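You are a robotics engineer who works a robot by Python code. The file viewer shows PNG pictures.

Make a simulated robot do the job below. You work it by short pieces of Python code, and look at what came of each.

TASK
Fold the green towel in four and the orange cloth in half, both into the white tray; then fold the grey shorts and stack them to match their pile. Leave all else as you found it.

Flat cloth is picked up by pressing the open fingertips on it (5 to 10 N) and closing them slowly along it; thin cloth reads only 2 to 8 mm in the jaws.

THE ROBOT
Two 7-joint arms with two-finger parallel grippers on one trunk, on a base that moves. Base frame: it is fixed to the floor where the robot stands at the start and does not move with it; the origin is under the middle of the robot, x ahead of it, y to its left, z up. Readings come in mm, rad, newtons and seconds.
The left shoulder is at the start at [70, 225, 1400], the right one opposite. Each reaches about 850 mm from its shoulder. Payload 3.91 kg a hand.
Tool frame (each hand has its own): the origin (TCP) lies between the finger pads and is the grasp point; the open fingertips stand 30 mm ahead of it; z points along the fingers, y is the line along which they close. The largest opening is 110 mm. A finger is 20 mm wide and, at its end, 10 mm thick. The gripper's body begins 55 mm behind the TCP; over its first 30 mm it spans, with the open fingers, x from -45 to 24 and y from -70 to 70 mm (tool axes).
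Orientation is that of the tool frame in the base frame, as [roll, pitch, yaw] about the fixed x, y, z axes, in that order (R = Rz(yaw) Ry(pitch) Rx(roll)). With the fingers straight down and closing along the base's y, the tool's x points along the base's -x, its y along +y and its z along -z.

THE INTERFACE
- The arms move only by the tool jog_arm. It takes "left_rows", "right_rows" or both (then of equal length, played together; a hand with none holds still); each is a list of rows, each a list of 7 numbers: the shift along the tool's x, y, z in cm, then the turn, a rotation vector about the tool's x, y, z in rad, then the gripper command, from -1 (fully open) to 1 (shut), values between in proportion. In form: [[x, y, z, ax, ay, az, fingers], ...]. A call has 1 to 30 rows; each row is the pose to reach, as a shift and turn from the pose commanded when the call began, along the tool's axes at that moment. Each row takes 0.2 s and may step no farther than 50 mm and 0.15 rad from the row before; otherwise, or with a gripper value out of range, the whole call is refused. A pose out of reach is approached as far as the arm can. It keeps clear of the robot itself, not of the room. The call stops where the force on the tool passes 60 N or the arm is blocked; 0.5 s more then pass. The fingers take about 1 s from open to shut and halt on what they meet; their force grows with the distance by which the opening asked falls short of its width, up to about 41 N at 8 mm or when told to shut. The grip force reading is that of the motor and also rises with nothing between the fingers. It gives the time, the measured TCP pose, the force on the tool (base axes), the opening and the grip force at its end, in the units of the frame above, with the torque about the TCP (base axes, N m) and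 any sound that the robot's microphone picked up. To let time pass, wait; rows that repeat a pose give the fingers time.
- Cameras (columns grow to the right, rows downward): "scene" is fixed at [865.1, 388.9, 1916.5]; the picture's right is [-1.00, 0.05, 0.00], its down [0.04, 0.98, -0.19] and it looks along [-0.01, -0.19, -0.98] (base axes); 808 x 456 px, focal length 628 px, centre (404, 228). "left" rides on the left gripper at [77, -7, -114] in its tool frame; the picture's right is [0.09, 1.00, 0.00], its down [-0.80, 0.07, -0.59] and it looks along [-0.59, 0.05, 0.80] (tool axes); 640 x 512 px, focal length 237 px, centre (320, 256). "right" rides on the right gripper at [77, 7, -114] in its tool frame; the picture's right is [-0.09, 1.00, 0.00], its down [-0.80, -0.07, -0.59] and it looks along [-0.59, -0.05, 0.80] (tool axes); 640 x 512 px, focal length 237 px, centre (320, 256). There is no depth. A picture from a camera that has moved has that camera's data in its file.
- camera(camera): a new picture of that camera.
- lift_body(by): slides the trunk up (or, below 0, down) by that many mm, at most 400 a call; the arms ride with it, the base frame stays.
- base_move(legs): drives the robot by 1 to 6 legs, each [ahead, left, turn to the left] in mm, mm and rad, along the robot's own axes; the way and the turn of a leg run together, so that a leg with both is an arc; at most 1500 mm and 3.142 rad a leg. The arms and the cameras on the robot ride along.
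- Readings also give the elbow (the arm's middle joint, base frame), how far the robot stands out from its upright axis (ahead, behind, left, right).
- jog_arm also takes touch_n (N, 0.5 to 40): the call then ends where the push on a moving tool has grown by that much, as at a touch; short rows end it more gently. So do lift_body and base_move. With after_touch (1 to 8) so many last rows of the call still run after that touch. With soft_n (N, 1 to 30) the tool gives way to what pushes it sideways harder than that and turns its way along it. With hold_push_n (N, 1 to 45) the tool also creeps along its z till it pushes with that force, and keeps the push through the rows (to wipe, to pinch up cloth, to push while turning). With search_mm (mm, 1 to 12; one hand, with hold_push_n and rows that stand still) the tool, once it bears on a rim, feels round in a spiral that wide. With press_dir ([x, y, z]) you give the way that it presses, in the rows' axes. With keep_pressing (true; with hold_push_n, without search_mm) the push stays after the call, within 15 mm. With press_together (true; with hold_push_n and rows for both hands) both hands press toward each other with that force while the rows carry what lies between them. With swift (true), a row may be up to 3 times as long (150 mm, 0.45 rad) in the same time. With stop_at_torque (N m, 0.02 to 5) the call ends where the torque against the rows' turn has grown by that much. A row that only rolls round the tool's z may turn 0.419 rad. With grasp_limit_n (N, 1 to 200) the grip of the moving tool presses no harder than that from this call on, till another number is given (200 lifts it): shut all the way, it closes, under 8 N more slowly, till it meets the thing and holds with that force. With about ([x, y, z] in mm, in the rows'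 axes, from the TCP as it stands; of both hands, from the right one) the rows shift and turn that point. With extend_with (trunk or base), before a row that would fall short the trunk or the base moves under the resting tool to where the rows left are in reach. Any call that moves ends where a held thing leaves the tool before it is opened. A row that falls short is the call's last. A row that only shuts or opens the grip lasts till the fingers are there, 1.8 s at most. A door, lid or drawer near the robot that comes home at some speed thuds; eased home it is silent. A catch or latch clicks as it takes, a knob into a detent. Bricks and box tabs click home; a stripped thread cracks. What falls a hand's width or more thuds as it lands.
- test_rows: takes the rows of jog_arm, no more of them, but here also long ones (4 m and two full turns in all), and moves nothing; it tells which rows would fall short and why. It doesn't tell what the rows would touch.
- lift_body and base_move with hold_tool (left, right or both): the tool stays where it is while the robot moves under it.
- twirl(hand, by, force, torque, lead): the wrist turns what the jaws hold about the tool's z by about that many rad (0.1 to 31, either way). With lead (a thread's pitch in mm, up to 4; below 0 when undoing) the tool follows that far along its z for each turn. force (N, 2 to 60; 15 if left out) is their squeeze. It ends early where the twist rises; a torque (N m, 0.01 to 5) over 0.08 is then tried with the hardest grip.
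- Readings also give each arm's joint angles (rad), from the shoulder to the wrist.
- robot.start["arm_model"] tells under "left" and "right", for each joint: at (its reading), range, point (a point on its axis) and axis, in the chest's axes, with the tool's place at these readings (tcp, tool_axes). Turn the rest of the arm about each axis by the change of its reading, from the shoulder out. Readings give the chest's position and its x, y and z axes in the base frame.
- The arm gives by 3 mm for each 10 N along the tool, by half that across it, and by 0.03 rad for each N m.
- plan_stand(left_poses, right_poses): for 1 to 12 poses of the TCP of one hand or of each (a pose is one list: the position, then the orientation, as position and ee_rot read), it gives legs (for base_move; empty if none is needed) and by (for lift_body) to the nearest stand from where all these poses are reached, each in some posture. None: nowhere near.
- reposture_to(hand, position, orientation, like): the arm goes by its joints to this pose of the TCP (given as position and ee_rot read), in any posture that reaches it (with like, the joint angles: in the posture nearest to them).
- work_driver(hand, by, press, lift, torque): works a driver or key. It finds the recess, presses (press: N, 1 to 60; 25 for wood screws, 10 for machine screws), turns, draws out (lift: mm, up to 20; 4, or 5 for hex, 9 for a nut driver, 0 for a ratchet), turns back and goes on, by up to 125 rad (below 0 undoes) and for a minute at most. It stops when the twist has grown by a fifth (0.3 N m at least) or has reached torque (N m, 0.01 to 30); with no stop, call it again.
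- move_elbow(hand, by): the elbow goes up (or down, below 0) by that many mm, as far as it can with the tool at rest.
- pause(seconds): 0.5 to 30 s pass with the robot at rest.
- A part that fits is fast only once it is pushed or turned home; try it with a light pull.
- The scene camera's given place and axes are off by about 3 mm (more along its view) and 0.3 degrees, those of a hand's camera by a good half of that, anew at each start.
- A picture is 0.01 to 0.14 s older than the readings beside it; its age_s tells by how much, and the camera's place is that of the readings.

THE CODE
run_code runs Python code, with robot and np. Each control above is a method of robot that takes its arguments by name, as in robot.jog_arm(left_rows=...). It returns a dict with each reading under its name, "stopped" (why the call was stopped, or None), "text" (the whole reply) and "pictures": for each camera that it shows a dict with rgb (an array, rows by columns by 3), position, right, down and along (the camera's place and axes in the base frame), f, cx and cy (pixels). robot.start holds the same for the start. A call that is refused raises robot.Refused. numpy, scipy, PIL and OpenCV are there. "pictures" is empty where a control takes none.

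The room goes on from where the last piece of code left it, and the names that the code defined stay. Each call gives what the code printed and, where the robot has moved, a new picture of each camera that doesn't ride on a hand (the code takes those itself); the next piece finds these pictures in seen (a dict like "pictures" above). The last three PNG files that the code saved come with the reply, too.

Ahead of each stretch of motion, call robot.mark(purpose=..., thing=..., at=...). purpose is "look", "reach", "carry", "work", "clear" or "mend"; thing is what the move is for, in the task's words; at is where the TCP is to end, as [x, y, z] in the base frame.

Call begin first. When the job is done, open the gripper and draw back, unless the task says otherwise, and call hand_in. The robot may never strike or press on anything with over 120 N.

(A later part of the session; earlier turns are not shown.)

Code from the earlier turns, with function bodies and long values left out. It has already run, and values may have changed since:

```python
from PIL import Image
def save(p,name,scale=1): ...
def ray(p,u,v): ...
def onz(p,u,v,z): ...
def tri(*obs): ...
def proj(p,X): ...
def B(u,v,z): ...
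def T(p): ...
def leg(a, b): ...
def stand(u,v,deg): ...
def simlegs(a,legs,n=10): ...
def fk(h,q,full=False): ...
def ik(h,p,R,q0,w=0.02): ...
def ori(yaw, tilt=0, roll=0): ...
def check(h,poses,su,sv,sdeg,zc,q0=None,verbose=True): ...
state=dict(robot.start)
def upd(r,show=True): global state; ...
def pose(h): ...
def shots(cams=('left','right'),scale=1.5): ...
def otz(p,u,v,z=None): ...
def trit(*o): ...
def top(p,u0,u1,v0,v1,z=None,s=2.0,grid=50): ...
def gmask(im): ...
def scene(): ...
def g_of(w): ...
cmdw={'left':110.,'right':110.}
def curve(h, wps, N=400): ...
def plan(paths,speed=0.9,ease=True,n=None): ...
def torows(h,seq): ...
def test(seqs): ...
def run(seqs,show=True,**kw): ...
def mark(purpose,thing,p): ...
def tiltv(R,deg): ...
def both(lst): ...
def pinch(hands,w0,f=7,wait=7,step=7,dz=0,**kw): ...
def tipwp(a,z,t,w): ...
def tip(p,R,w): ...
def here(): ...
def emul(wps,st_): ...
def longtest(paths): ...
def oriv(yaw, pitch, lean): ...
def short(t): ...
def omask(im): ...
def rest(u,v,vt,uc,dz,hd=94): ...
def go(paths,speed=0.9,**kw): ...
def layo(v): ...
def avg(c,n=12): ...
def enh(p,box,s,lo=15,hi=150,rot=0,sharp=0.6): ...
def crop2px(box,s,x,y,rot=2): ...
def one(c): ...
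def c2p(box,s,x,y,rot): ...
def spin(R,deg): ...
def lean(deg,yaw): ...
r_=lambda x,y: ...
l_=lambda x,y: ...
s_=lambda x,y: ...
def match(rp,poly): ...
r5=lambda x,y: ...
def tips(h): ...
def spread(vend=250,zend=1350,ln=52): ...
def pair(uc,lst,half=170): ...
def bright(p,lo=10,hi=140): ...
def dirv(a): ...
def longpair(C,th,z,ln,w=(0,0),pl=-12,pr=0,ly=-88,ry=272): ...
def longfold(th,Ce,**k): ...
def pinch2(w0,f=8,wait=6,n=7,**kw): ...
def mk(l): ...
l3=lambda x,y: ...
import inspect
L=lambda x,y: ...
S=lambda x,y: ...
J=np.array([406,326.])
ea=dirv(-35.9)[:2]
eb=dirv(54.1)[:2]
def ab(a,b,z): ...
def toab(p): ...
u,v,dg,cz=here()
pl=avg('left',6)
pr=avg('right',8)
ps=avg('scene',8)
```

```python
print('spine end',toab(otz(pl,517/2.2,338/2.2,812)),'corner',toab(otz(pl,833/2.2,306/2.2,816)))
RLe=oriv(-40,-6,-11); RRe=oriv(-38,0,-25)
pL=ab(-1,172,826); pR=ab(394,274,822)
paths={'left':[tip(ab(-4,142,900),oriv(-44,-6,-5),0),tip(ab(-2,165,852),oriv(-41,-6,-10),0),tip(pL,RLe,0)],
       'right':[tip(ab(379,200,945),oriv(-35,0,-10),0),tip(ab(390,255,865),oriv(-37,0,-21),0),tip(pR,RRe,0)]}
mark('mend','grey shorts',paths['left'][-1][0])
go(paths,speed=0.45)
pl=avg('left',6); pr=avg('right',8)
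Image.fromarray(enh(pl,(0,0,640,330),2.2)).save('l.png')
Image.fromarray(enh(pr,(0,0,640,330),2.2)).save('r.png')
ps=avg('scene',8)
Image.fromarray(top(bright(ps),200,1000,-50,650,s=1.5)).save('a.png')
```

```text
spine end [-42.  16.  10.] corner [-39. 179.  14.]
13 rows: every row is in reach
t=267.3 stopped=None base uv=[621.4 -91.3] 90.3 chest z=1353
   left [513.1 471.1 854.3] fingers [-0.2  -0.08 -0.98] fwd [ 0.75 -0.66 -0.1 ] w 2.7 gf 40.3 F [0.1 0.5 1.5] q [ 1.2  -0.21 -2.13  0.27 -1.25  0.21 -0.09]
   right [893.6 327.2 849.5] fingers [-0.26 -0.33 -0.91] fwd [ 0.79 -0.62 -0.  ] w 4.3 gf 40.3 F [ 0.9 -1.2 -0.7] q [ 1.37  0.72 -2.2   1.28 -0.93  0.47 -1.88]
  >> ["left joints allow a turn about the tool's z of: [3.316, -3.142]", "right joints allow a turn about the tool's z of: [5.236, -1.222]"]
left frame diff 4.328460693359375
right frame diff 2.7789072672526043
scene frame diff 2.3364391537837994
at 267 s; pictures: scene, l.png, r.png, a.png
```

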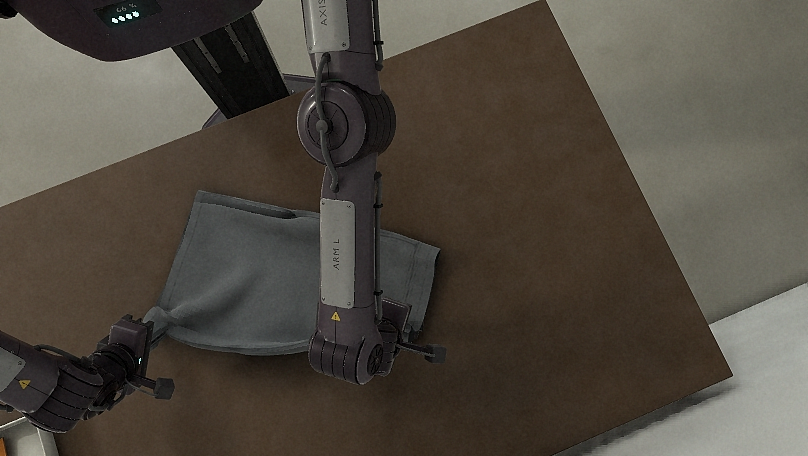

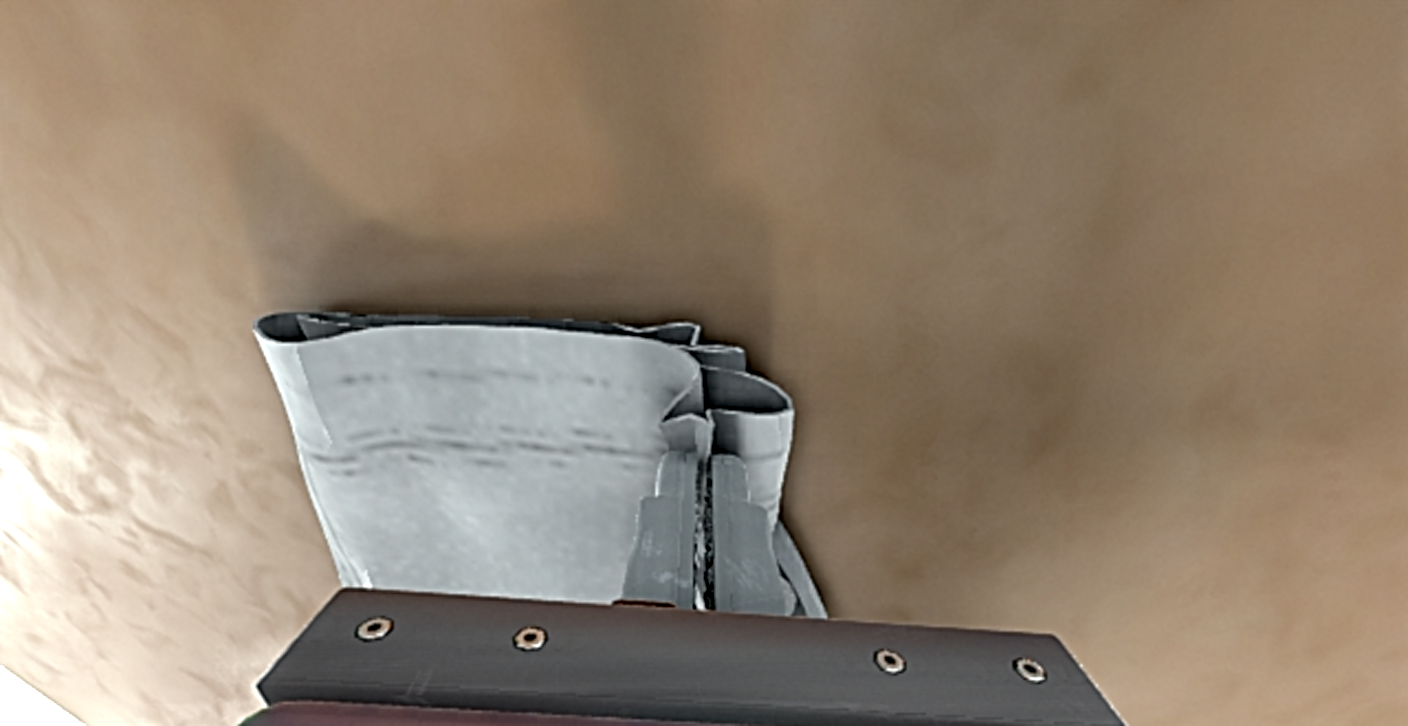

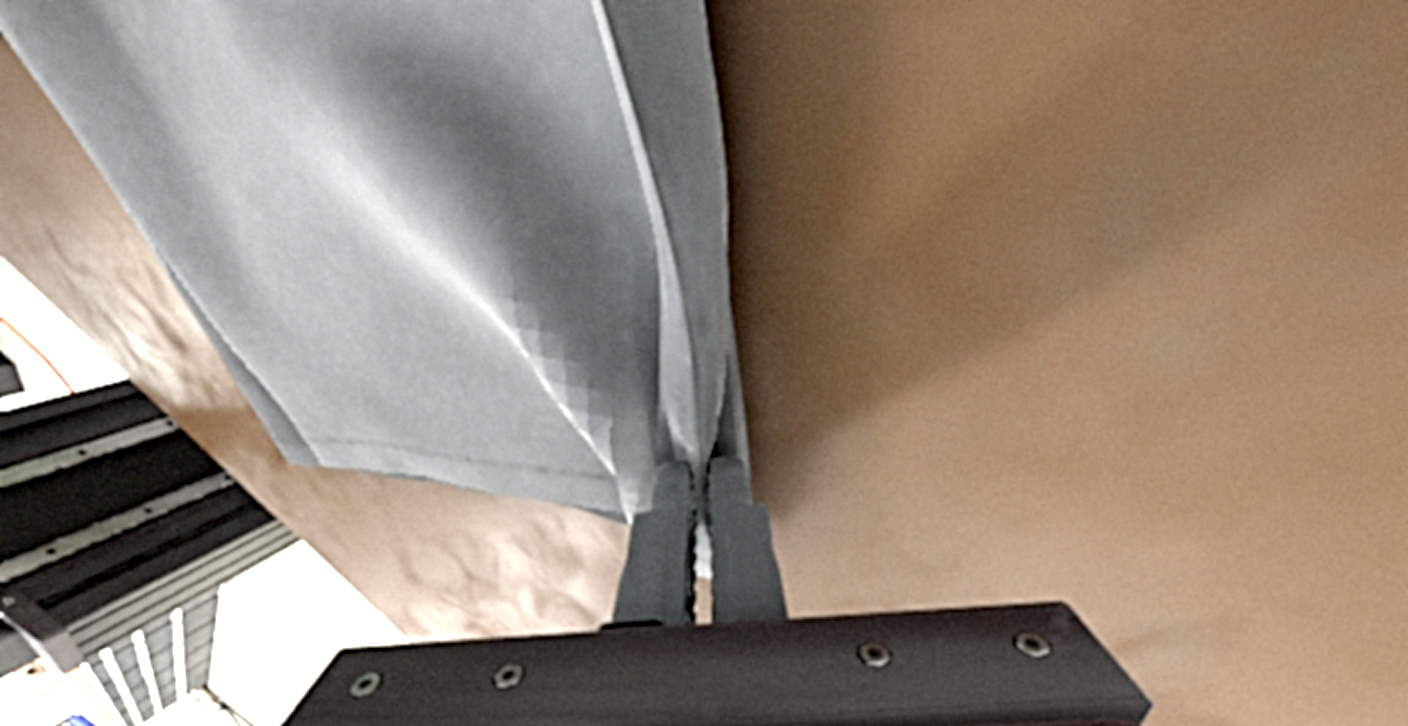

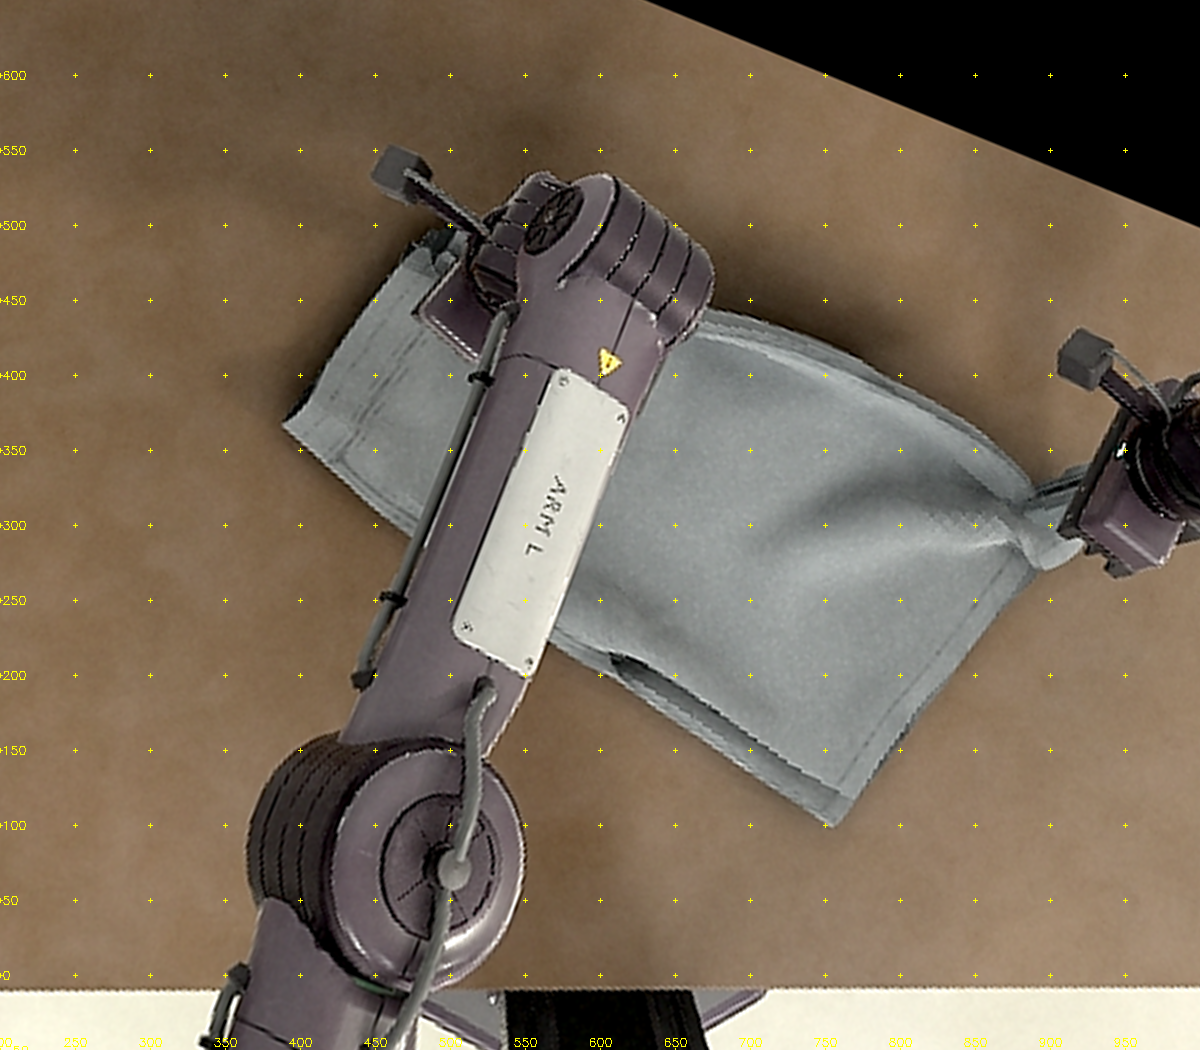

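```python
Image.fromarray(enh(avg('left',10),(100,120,400,290),4.5,lo=10,hi=150)).save('l.png')
for a_,b_,h_,ln in [(385,10,245,-25),(385,10,245,-35),(385,30,245,-30),(385,-10,235,-35),(370,10,245,-30)]:
    t=longtest({'right':[tip(ab(388,180,975),oriv(-36,0,-25),0),tip(ab(a_,b_,802+h_),oriv(-35,0,ln),0)]}); print(a_,b_,h_,ln,short(t))
t=longtest({'left':[tip(ab(-3,110,925),oriv(-42,-6,-5),0),tip(ab(-5,-30,955),oriv(-42,-6,0),0)]}); print(short(t))
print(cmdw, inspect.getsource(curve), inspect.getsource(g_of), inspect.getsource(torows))
```

```text
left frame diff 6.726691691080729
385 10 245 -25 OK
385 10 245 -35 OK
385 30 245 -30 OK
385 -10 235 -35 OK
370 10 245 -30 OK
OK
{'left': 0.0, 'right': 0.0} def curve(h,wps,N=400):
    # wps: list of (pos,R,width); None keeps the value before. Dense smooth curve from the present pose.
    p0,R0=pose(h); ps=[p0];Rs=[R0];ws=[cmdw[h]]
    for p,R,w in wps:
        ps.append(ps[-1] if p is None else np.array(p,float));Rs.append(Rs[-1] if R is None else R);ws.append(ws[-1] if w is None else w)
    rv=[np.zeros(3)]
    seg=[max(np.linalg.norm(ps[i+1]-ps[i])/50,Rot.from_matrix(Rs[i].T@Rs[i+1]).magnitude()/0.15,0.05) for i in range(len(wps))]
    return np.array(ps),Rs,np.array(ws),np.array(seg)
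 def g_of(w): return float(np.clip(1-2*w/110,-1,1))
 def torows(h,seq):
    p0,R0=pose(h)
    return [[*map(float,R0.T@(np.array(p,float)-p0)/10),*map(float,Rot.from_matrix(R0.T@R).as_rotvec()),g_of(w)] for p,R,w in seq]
at 267 s; pictures: scene, l.png
```

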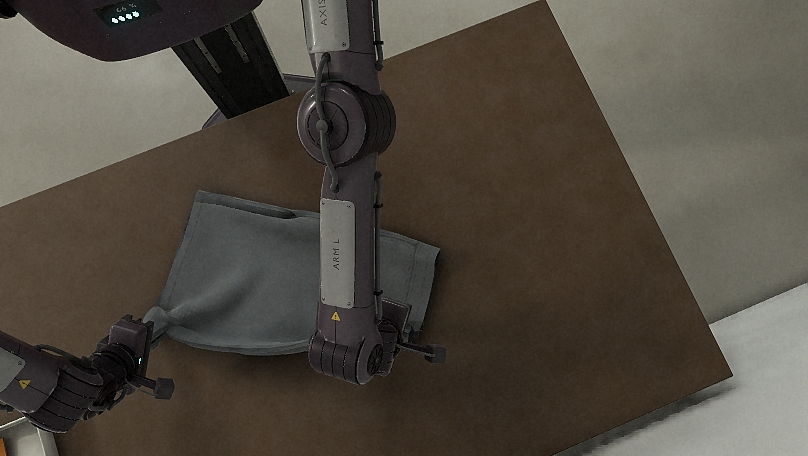

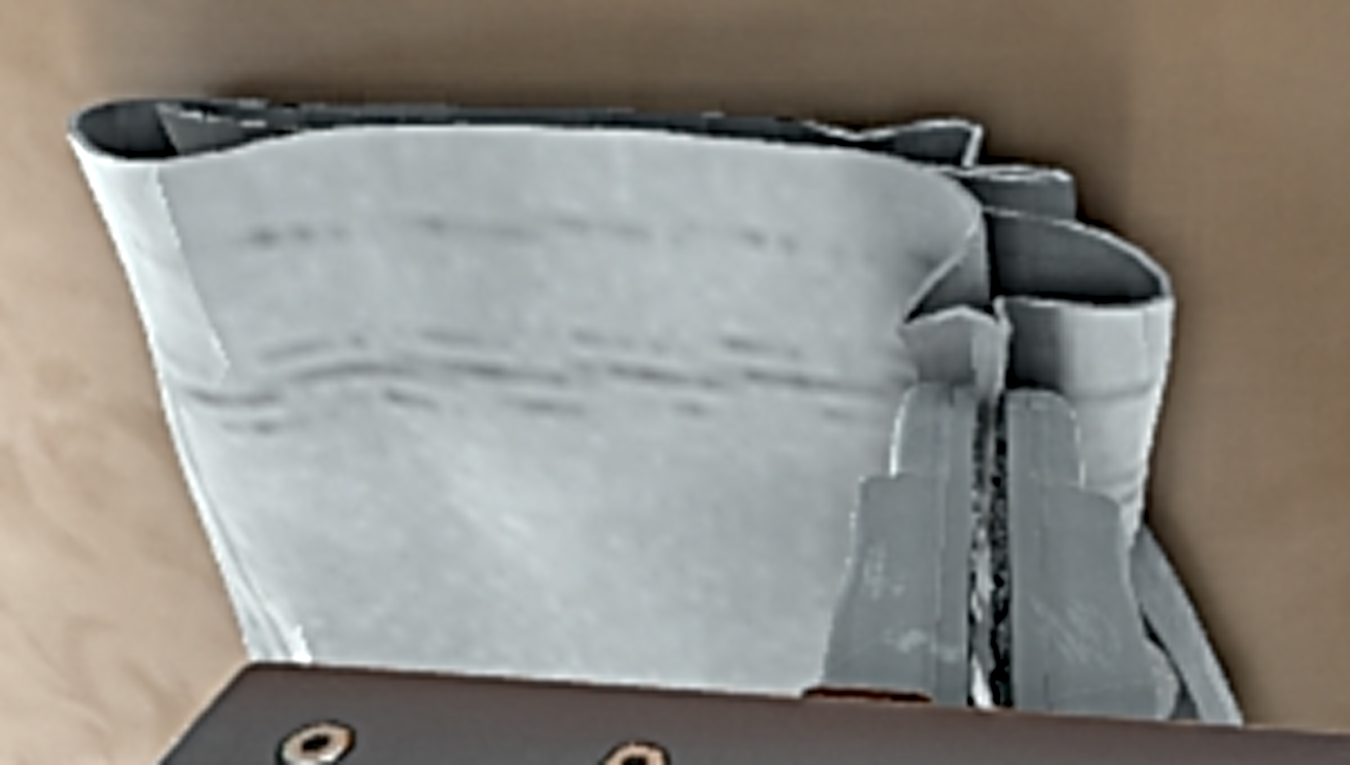

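```python
paths={'left':[tip(ab(-3,125,910),oriv(-42,-6,-8),0),tip(ab(-5,45,962),oriv(-42,-6,-4),0),tip(ab(-6,-32,956),oriv(-42,-6,0),0)],
       'right':[tip(ab(388,205,945),oriv(-37,0,-25),0),tip(ab(384,100,1022),oriv(-36,0,-25),0),tip(ab(382,2,1040),oriv(-35,0,-25),0)]}
mark('mend','grey shorts',paths['left'][-1][0])
go(paths,speed=0.55)
pl=avg('left',6); pr=avg('right',8)
Image.fromarray(enh(pl,(0,0,640,330),2.2)).save('l.png')
Image.fromarray(enh(pr,(0,0,640,330),2.2)).save('r.png')
ps=avg('scene',8)
Image.fromarray(top(bright(ps),200,1000,-50,650,s=1.5)).save('a.png')
```

```text
15 rows: every row is in reach
t=271.6 stopped=None base uv=[621.4 -91.3] 90.3 chest z=1353
   left [384.  299.3 987.1] fingers [-0.08  0.06 -0.99] fwd [ 0.74 -0.66 -0.1 ] w 2.7 gf 41.3 F [-0.4  0.7  1.2] q [ 1.69  0.91 -2.09  2.07 -1.2  -0.23  0.38]
   right [ 723.8  112.9 1066.4] fingers [-0.24 -0.35 -0.91] fwd [ 0.82 -0.57  0.  ] w 4.3 gf 41.5 F [ 0.5 -0.2 -2.2] q [ 1.71  0.9  -1.93  2.51 -1.1   0.21 -0.93]
  >> ["left joints allow a turn about the tool's z of: [3.491, -2.618]", "right joints allow a turn about the tool's z of: [3.84, -2.094]"]
left frame diff 1.0779754638671875
right frame diff 2.8384602864583335
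scene frame diff 2.3345148659602803
at 272 s; pictures: scene, l.png, r.png, a.png
```

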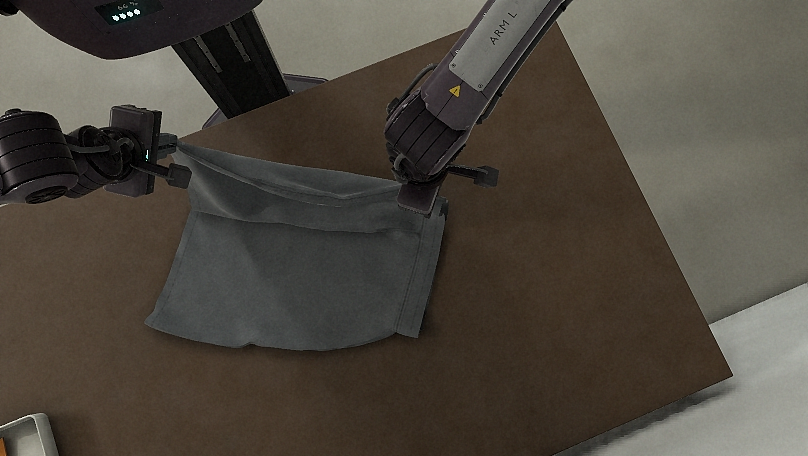

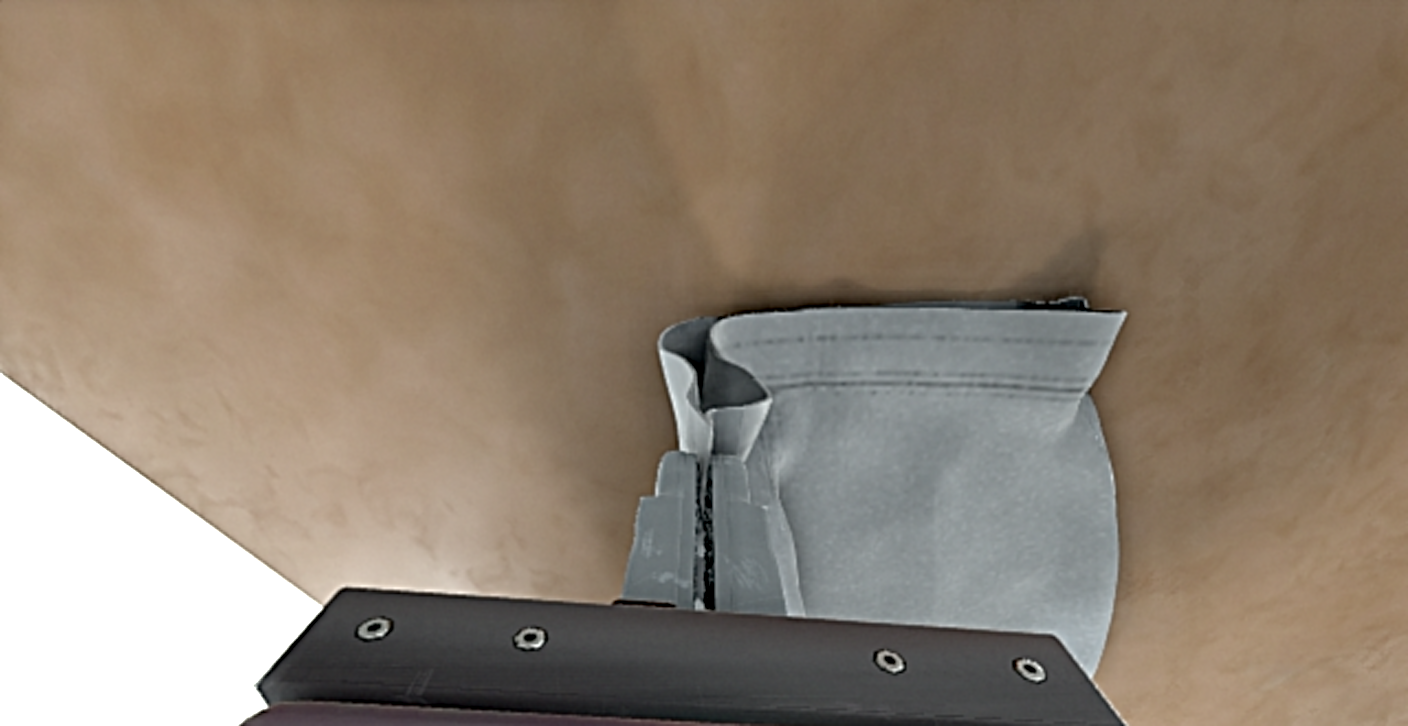

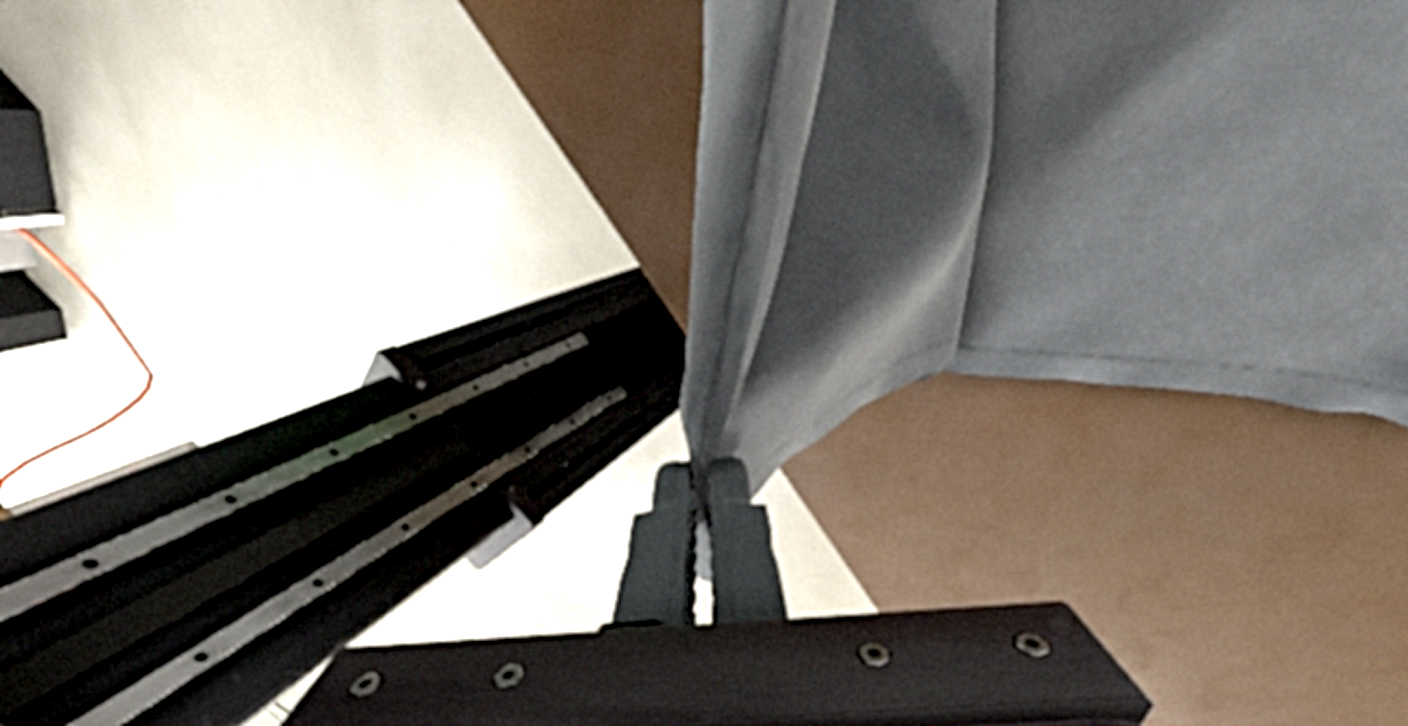

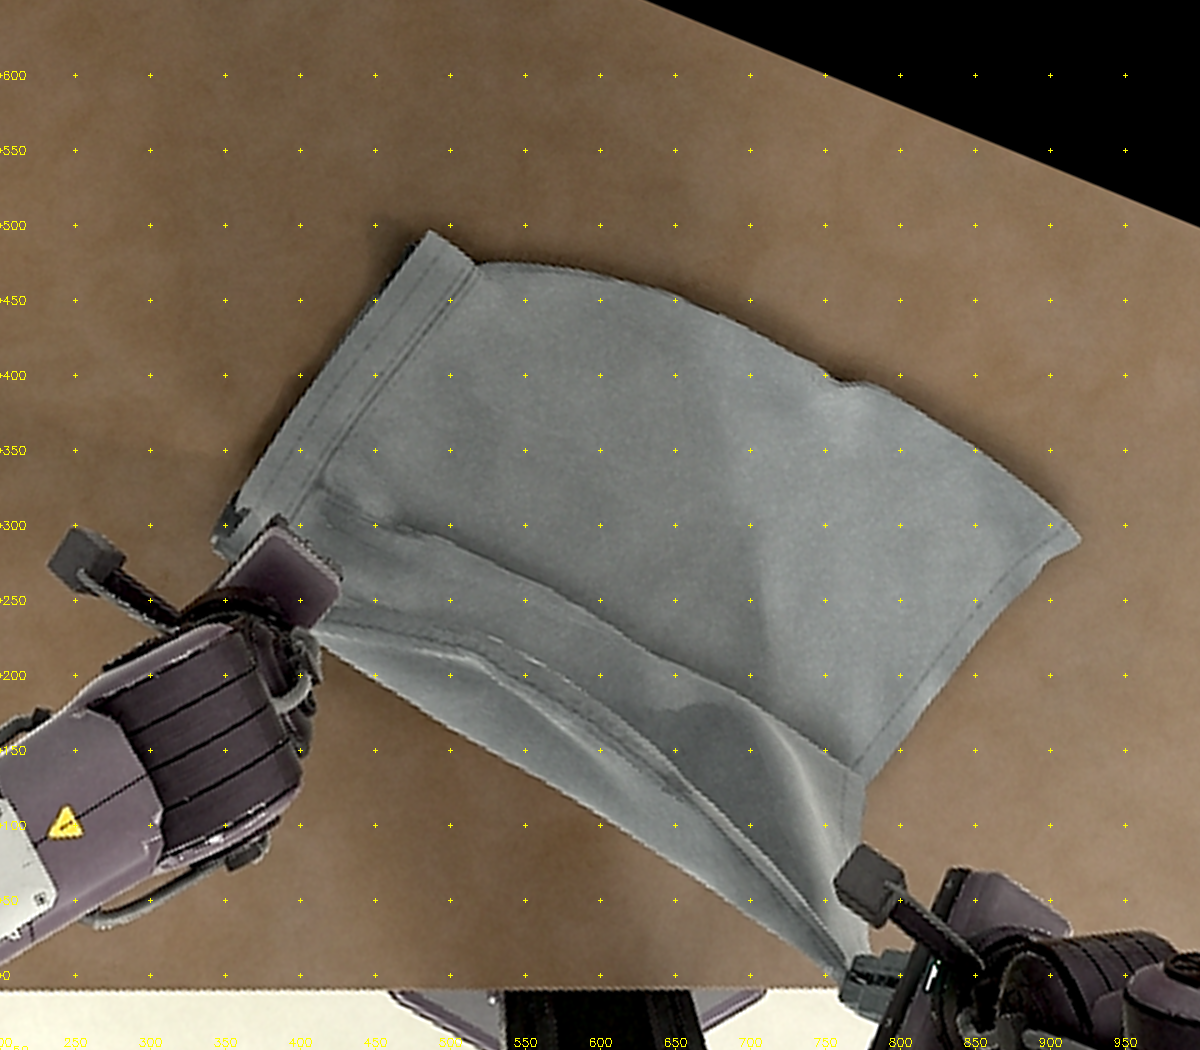

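```python
paths={'left':[tip(ab(-6,-34,958),oriv(-42,-6,0),0),tip(ab(-6,5,958),oriv(-42,-6,-2),0),tip(ab(-5,48,948),oriv(-42,-6,-4),0),tip(ab(-4,95,915),oriv(-42,-6,-7),0)],
       'right':[tip(ab(384,-22,1062),oriv(-35,0,-28),0),tip(ab(384,35,1050),oriv(-35,0,-27),0),tip(ab(386,108,1022),oriv(-36,0,-25),0),tip(ab(388,172,972),oriv(-37,0,-25),0)]}
mark('mend','grey shorts',paths['left'][-1][0])
go(paths,speed=0.4)
pl=avg('left',6); pr=avg('right',8)
Image.fromarray(enh(pl,(0,0,640,330),2.2)).save('l.png')
Image.fromarray(enh(pr,(0,0,640,330),2.2)).save('r.png')
ps=avg('scene',8)
Image.fromarray(top(bright(ps),200,1000,-50,650,s=1.5)).save('a.png')
```

```text
14 rows: right hand would fall short: row 2, 3 (row 2: joint 4, 5 at its end (1 is at the shoulder); short by 10.0 mm and 0.017 rad; another posture of the arm reaches the last pose; with extend_with the robot looks for a place from which the rows are in reach)
Traceback (most recent call last):
  File "code93", line 4, in <module>
    go(paths,speed=0.4)
    ~~^^^^^^^^^^^^^^^^^
  File "code36", line 4, in go
    if 'every row' not in r['text']: raise RuntimeError('not in reach')
                                     ^^^^^^^^^^^^^^^^^^^^^^^^^^^^^^^^^^
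RuntimeError: not in reach
at 272 s; pictures: scene
```

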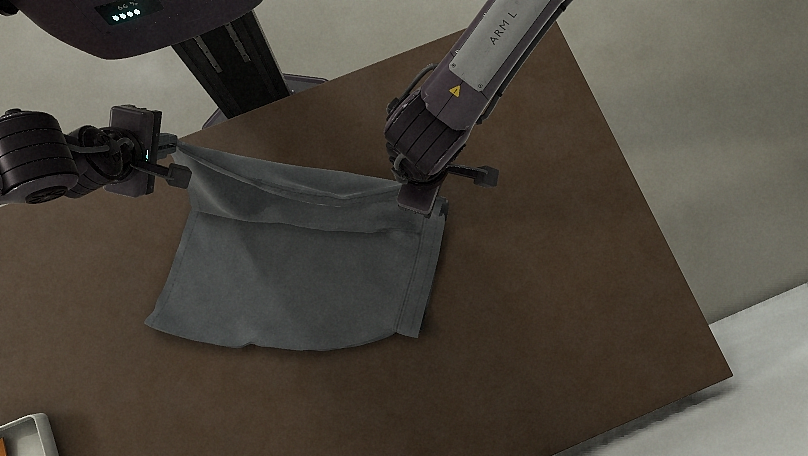

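```python
for a_,b_,z_,pt,ln in [(384,-22,1062,0,-38),(384,-22,1062,10,-35),(384,-22,1062,-10,-35),(384,-10,1062,0,-36),(384,-25,1052,0,-36),(384,-22,1062,0,-45)]:
    t=longtest({'right':[tip(ab(a_,b_,z_),oriv(-35,pt,ln),0)]}); print(a_,b_,z_,pt,ln,short(t))
```

```text
384 -22 1062 0 -38 OK
384 -22 1062 10 -35 OK
384 -22 1062 -10 -35 right1  joint 4, 5 at its end (1 is at the shoulder); short by 19.0
384 -10 1062 0 -36 OK
384 -25 1052 0 -36 OK
384 -22 1062 0 -45 OK
at 272 s; pictures: scene
```

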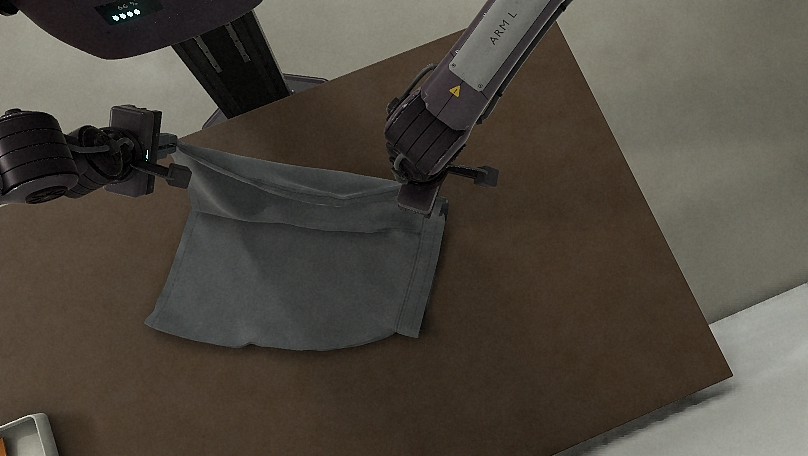

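```python
paths={'left':[tip(ab(-6,-34,958),oriv(-42,-6,0),0),tip(ab(-6,5,958),oriv(-42,-6,-2),0),tip(ab(-5,48,948),oriv(-42,-6,-4),0),tip(ab(-4,95,915),oriv(-42,-6,-7),0)],
       'right':[tip(ab(384,-22,1062),oriv(-35,0,-39),0),tip(ab(384,35,1048),oriv(-35,0,-35),0),tip(ab(386,108,1020),oriv(-36,0,-30),0),tip(ab(388,172,972),oriv(-37,0,-28),0)]}
mark('mend','grey shorts',paths['left'][-1][0])
go(paths,speed=0.42)
pl=avg('left',6); pr=avg('right',8)
Image.fromarray(enh(pl,(0,0,640,330),2.2)).save('l.png')
Image.fromarray(enh(pr,(0,0,640,330),2.2)).save('r.png')
ps=avg('scene',8)
Image.fromarray(top(bright(ps),200,1000,-50,650,s=1.5)).save('a.png')
```

```text
16 rows: every row is in reach
t=276.4 stopped=None base uv=[621.4 -91.3] 90.3 chest z=1354
   left [464.  405.5 945.4] fingers [-0.15 -0.01 -0.99] fwd [ 0.73 -0.67 -0.11] w 2.7 gf 40.9 F [-0.8 -0.6 -0.8] q [ 1.54  0.39 -2.03  1.44 -1.24 -0.03  0.31]
   right [829.3 250.6 998.9] fingers [-0.28 -0.37 -0.88] fwd [ 0.8 -0.6 -0. ] w 4.3 gf 40.4 F [ 1.5 -0.3 -1.8] q [ 1.61  1.01 -2.01  1.93 -1.19  0.36 -1.61]
  >> ["left joints allow a turn about the tool's z of: [3.491, -2.793]", "right joints allow a turn about the tool's z of: [4.538, -1.396]"]
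left frame diff 3.5311350504557293
right frame diff 3.7748626708984374
scene frame diff 2.3312534378437846
at 277 s; pictures: scene, l.png, r.png, a.png
```

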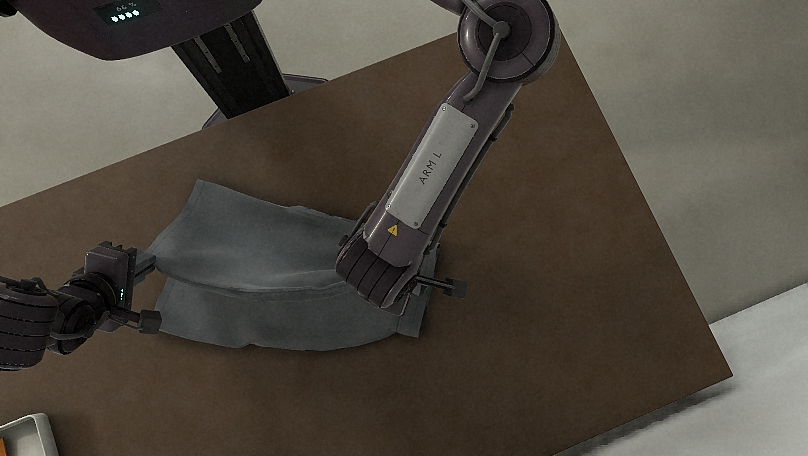

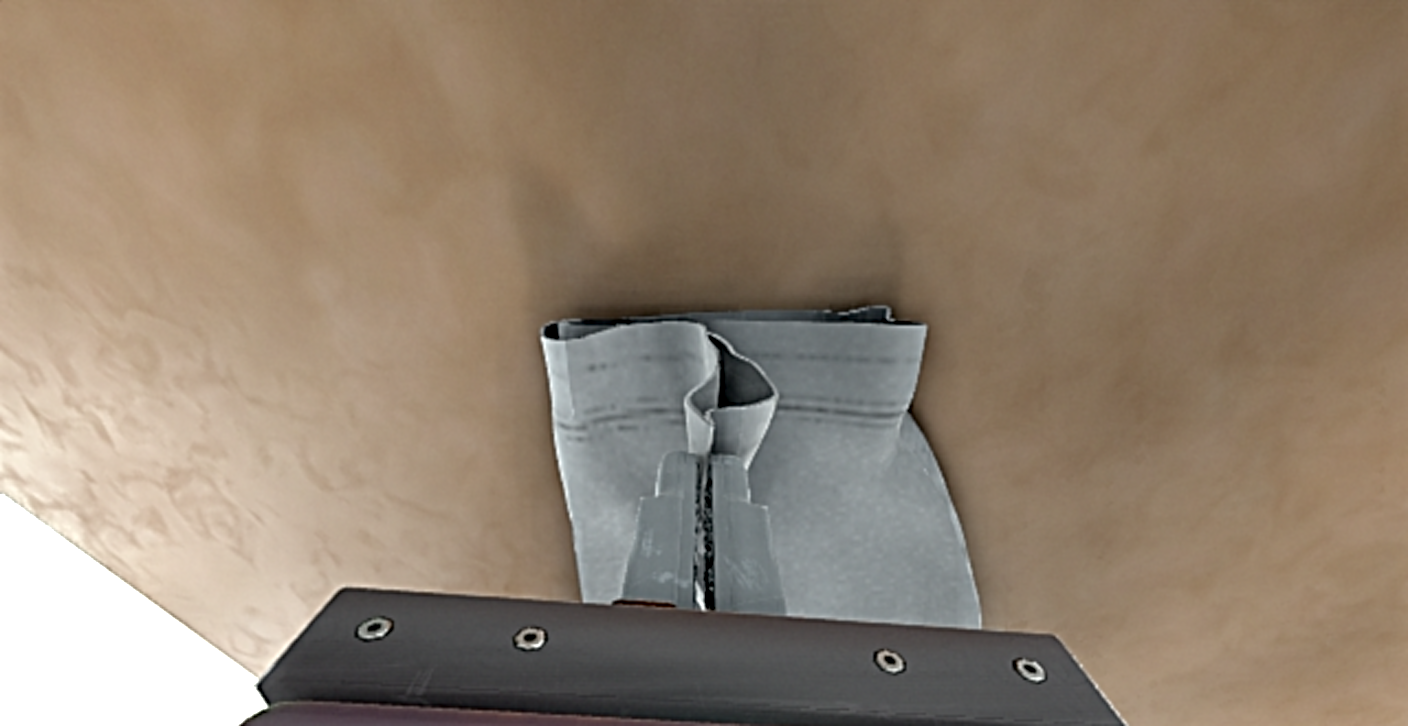

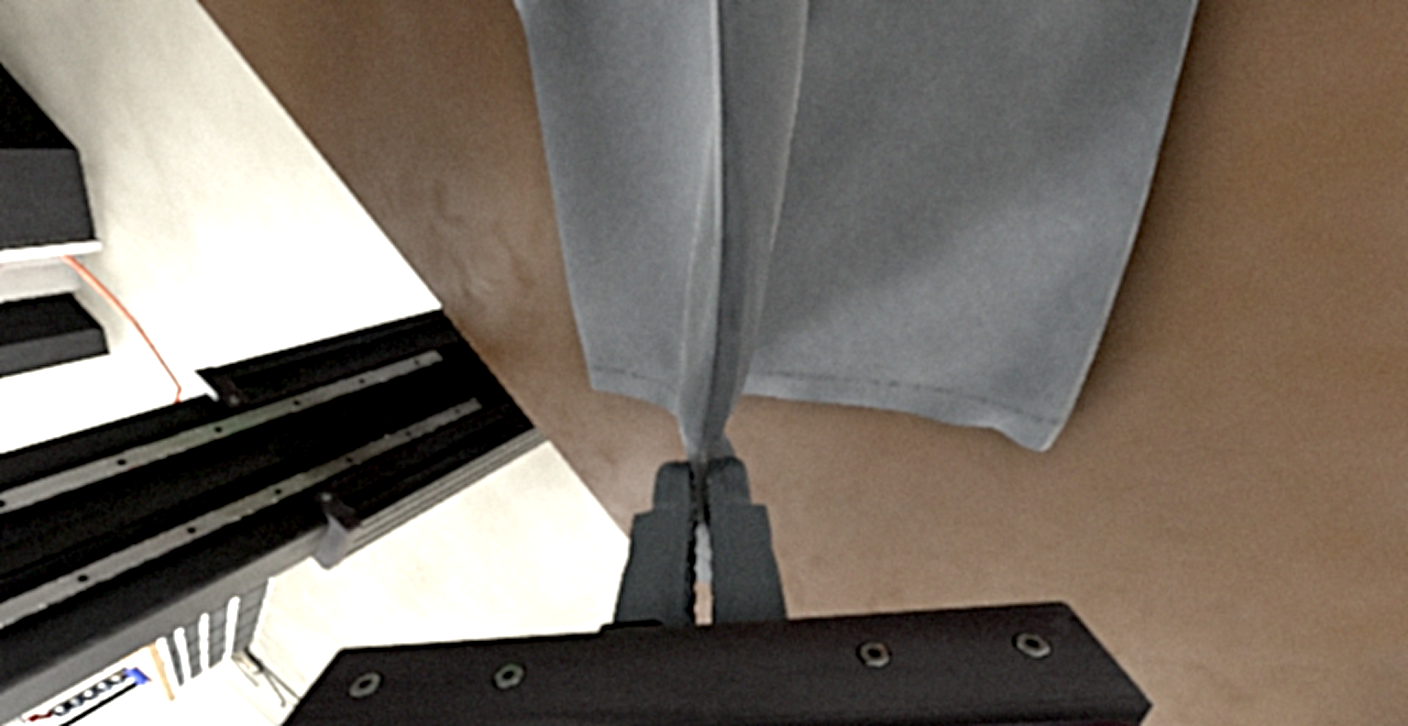

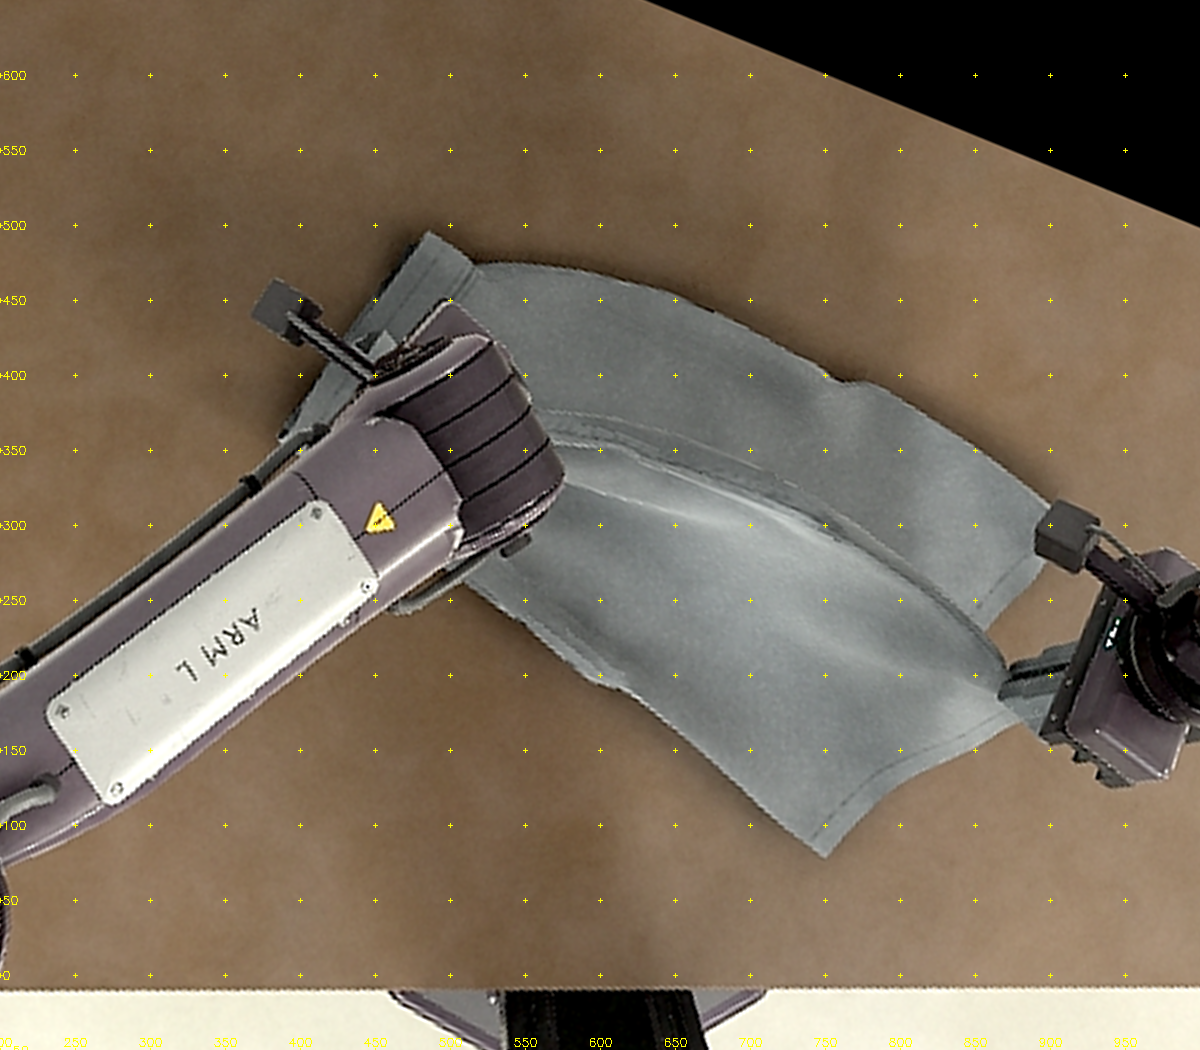

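```python
print('fold',toab(otz(pl,541/2.2,333/2.2,812)),'foot',toab(otz(pl,705/2.2,322/2.2,812)),'corner',toab(otz(pl,926/2.2,324/2.2,810)))
RLe=oriv(-40,-6,-9); RRe=oriv(-38,0,-32)
paths={'left':[tip(ab(-3,150,868),oriv(-41,-6,-8),0),tip(ab(-1,184,828),RLe,0)],
       'right':[tip(ab(391,232,895),oriv(-37,0,-30),0),tip(ab(394,270,822),RRe,0)]}
mark('mend','grey shorts',paths['left'][-1][0])
go(paths,speed=0.42)
pl=avg('left',6); pr=avg('right',8)
Image.fromarray(enh(pl,(0,0,640,330),2.2)).save('l.png')
Image.fromarray(enh(pr,(0,0,640,330),2.2)).save('r.png')
ps=avg('scene',8)
Image.fromarray(top(bright(ps),200,1000,-50,650,s=1.5)).save('a.png')
```

```text
fold [-38.   9.  10.] foot [-41.  86.  10.] corner [-39. 183.   8.]
11 rows: every row is in reach
t=279.5 stopped=None base uv=[621.4 -91.3] 90.3 chest z=1353
   left [520.3 480.7 855.4] fingers [-0.18 -0.06 -0.98] fwd [ 0.75 -0.65 -0.1 ] w 2.7 gf 41.0 F [-1.4  0.3  1.2] q [ 1.22 -0.24 -2.36  0.3  -1.15  0.41  0.05]
   right [893.8 325.8 847.7] fingers [-0.33 -0.41 -0.85] fwd [ 0.79 -0.62 -0.  ] w 4.3 gf 40.9 F [ 0.4 -1.5 -1. ] q [ 1.3   0.67 -2.14  1.13 -1.02  0.61 -1.99]
  >> ["left joints allow a turn about the tool's z of: [3.316, -2.967]", "right joints allow a turn about the tool's z of: [5.236, -1.222]"]
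left frame diff 2.7664194742838544
right frame diff 2.7703226725260417
scene frame diff 2.3292441086213884
at 280 s; pictures: scene, l.png, r.png, a.png
```

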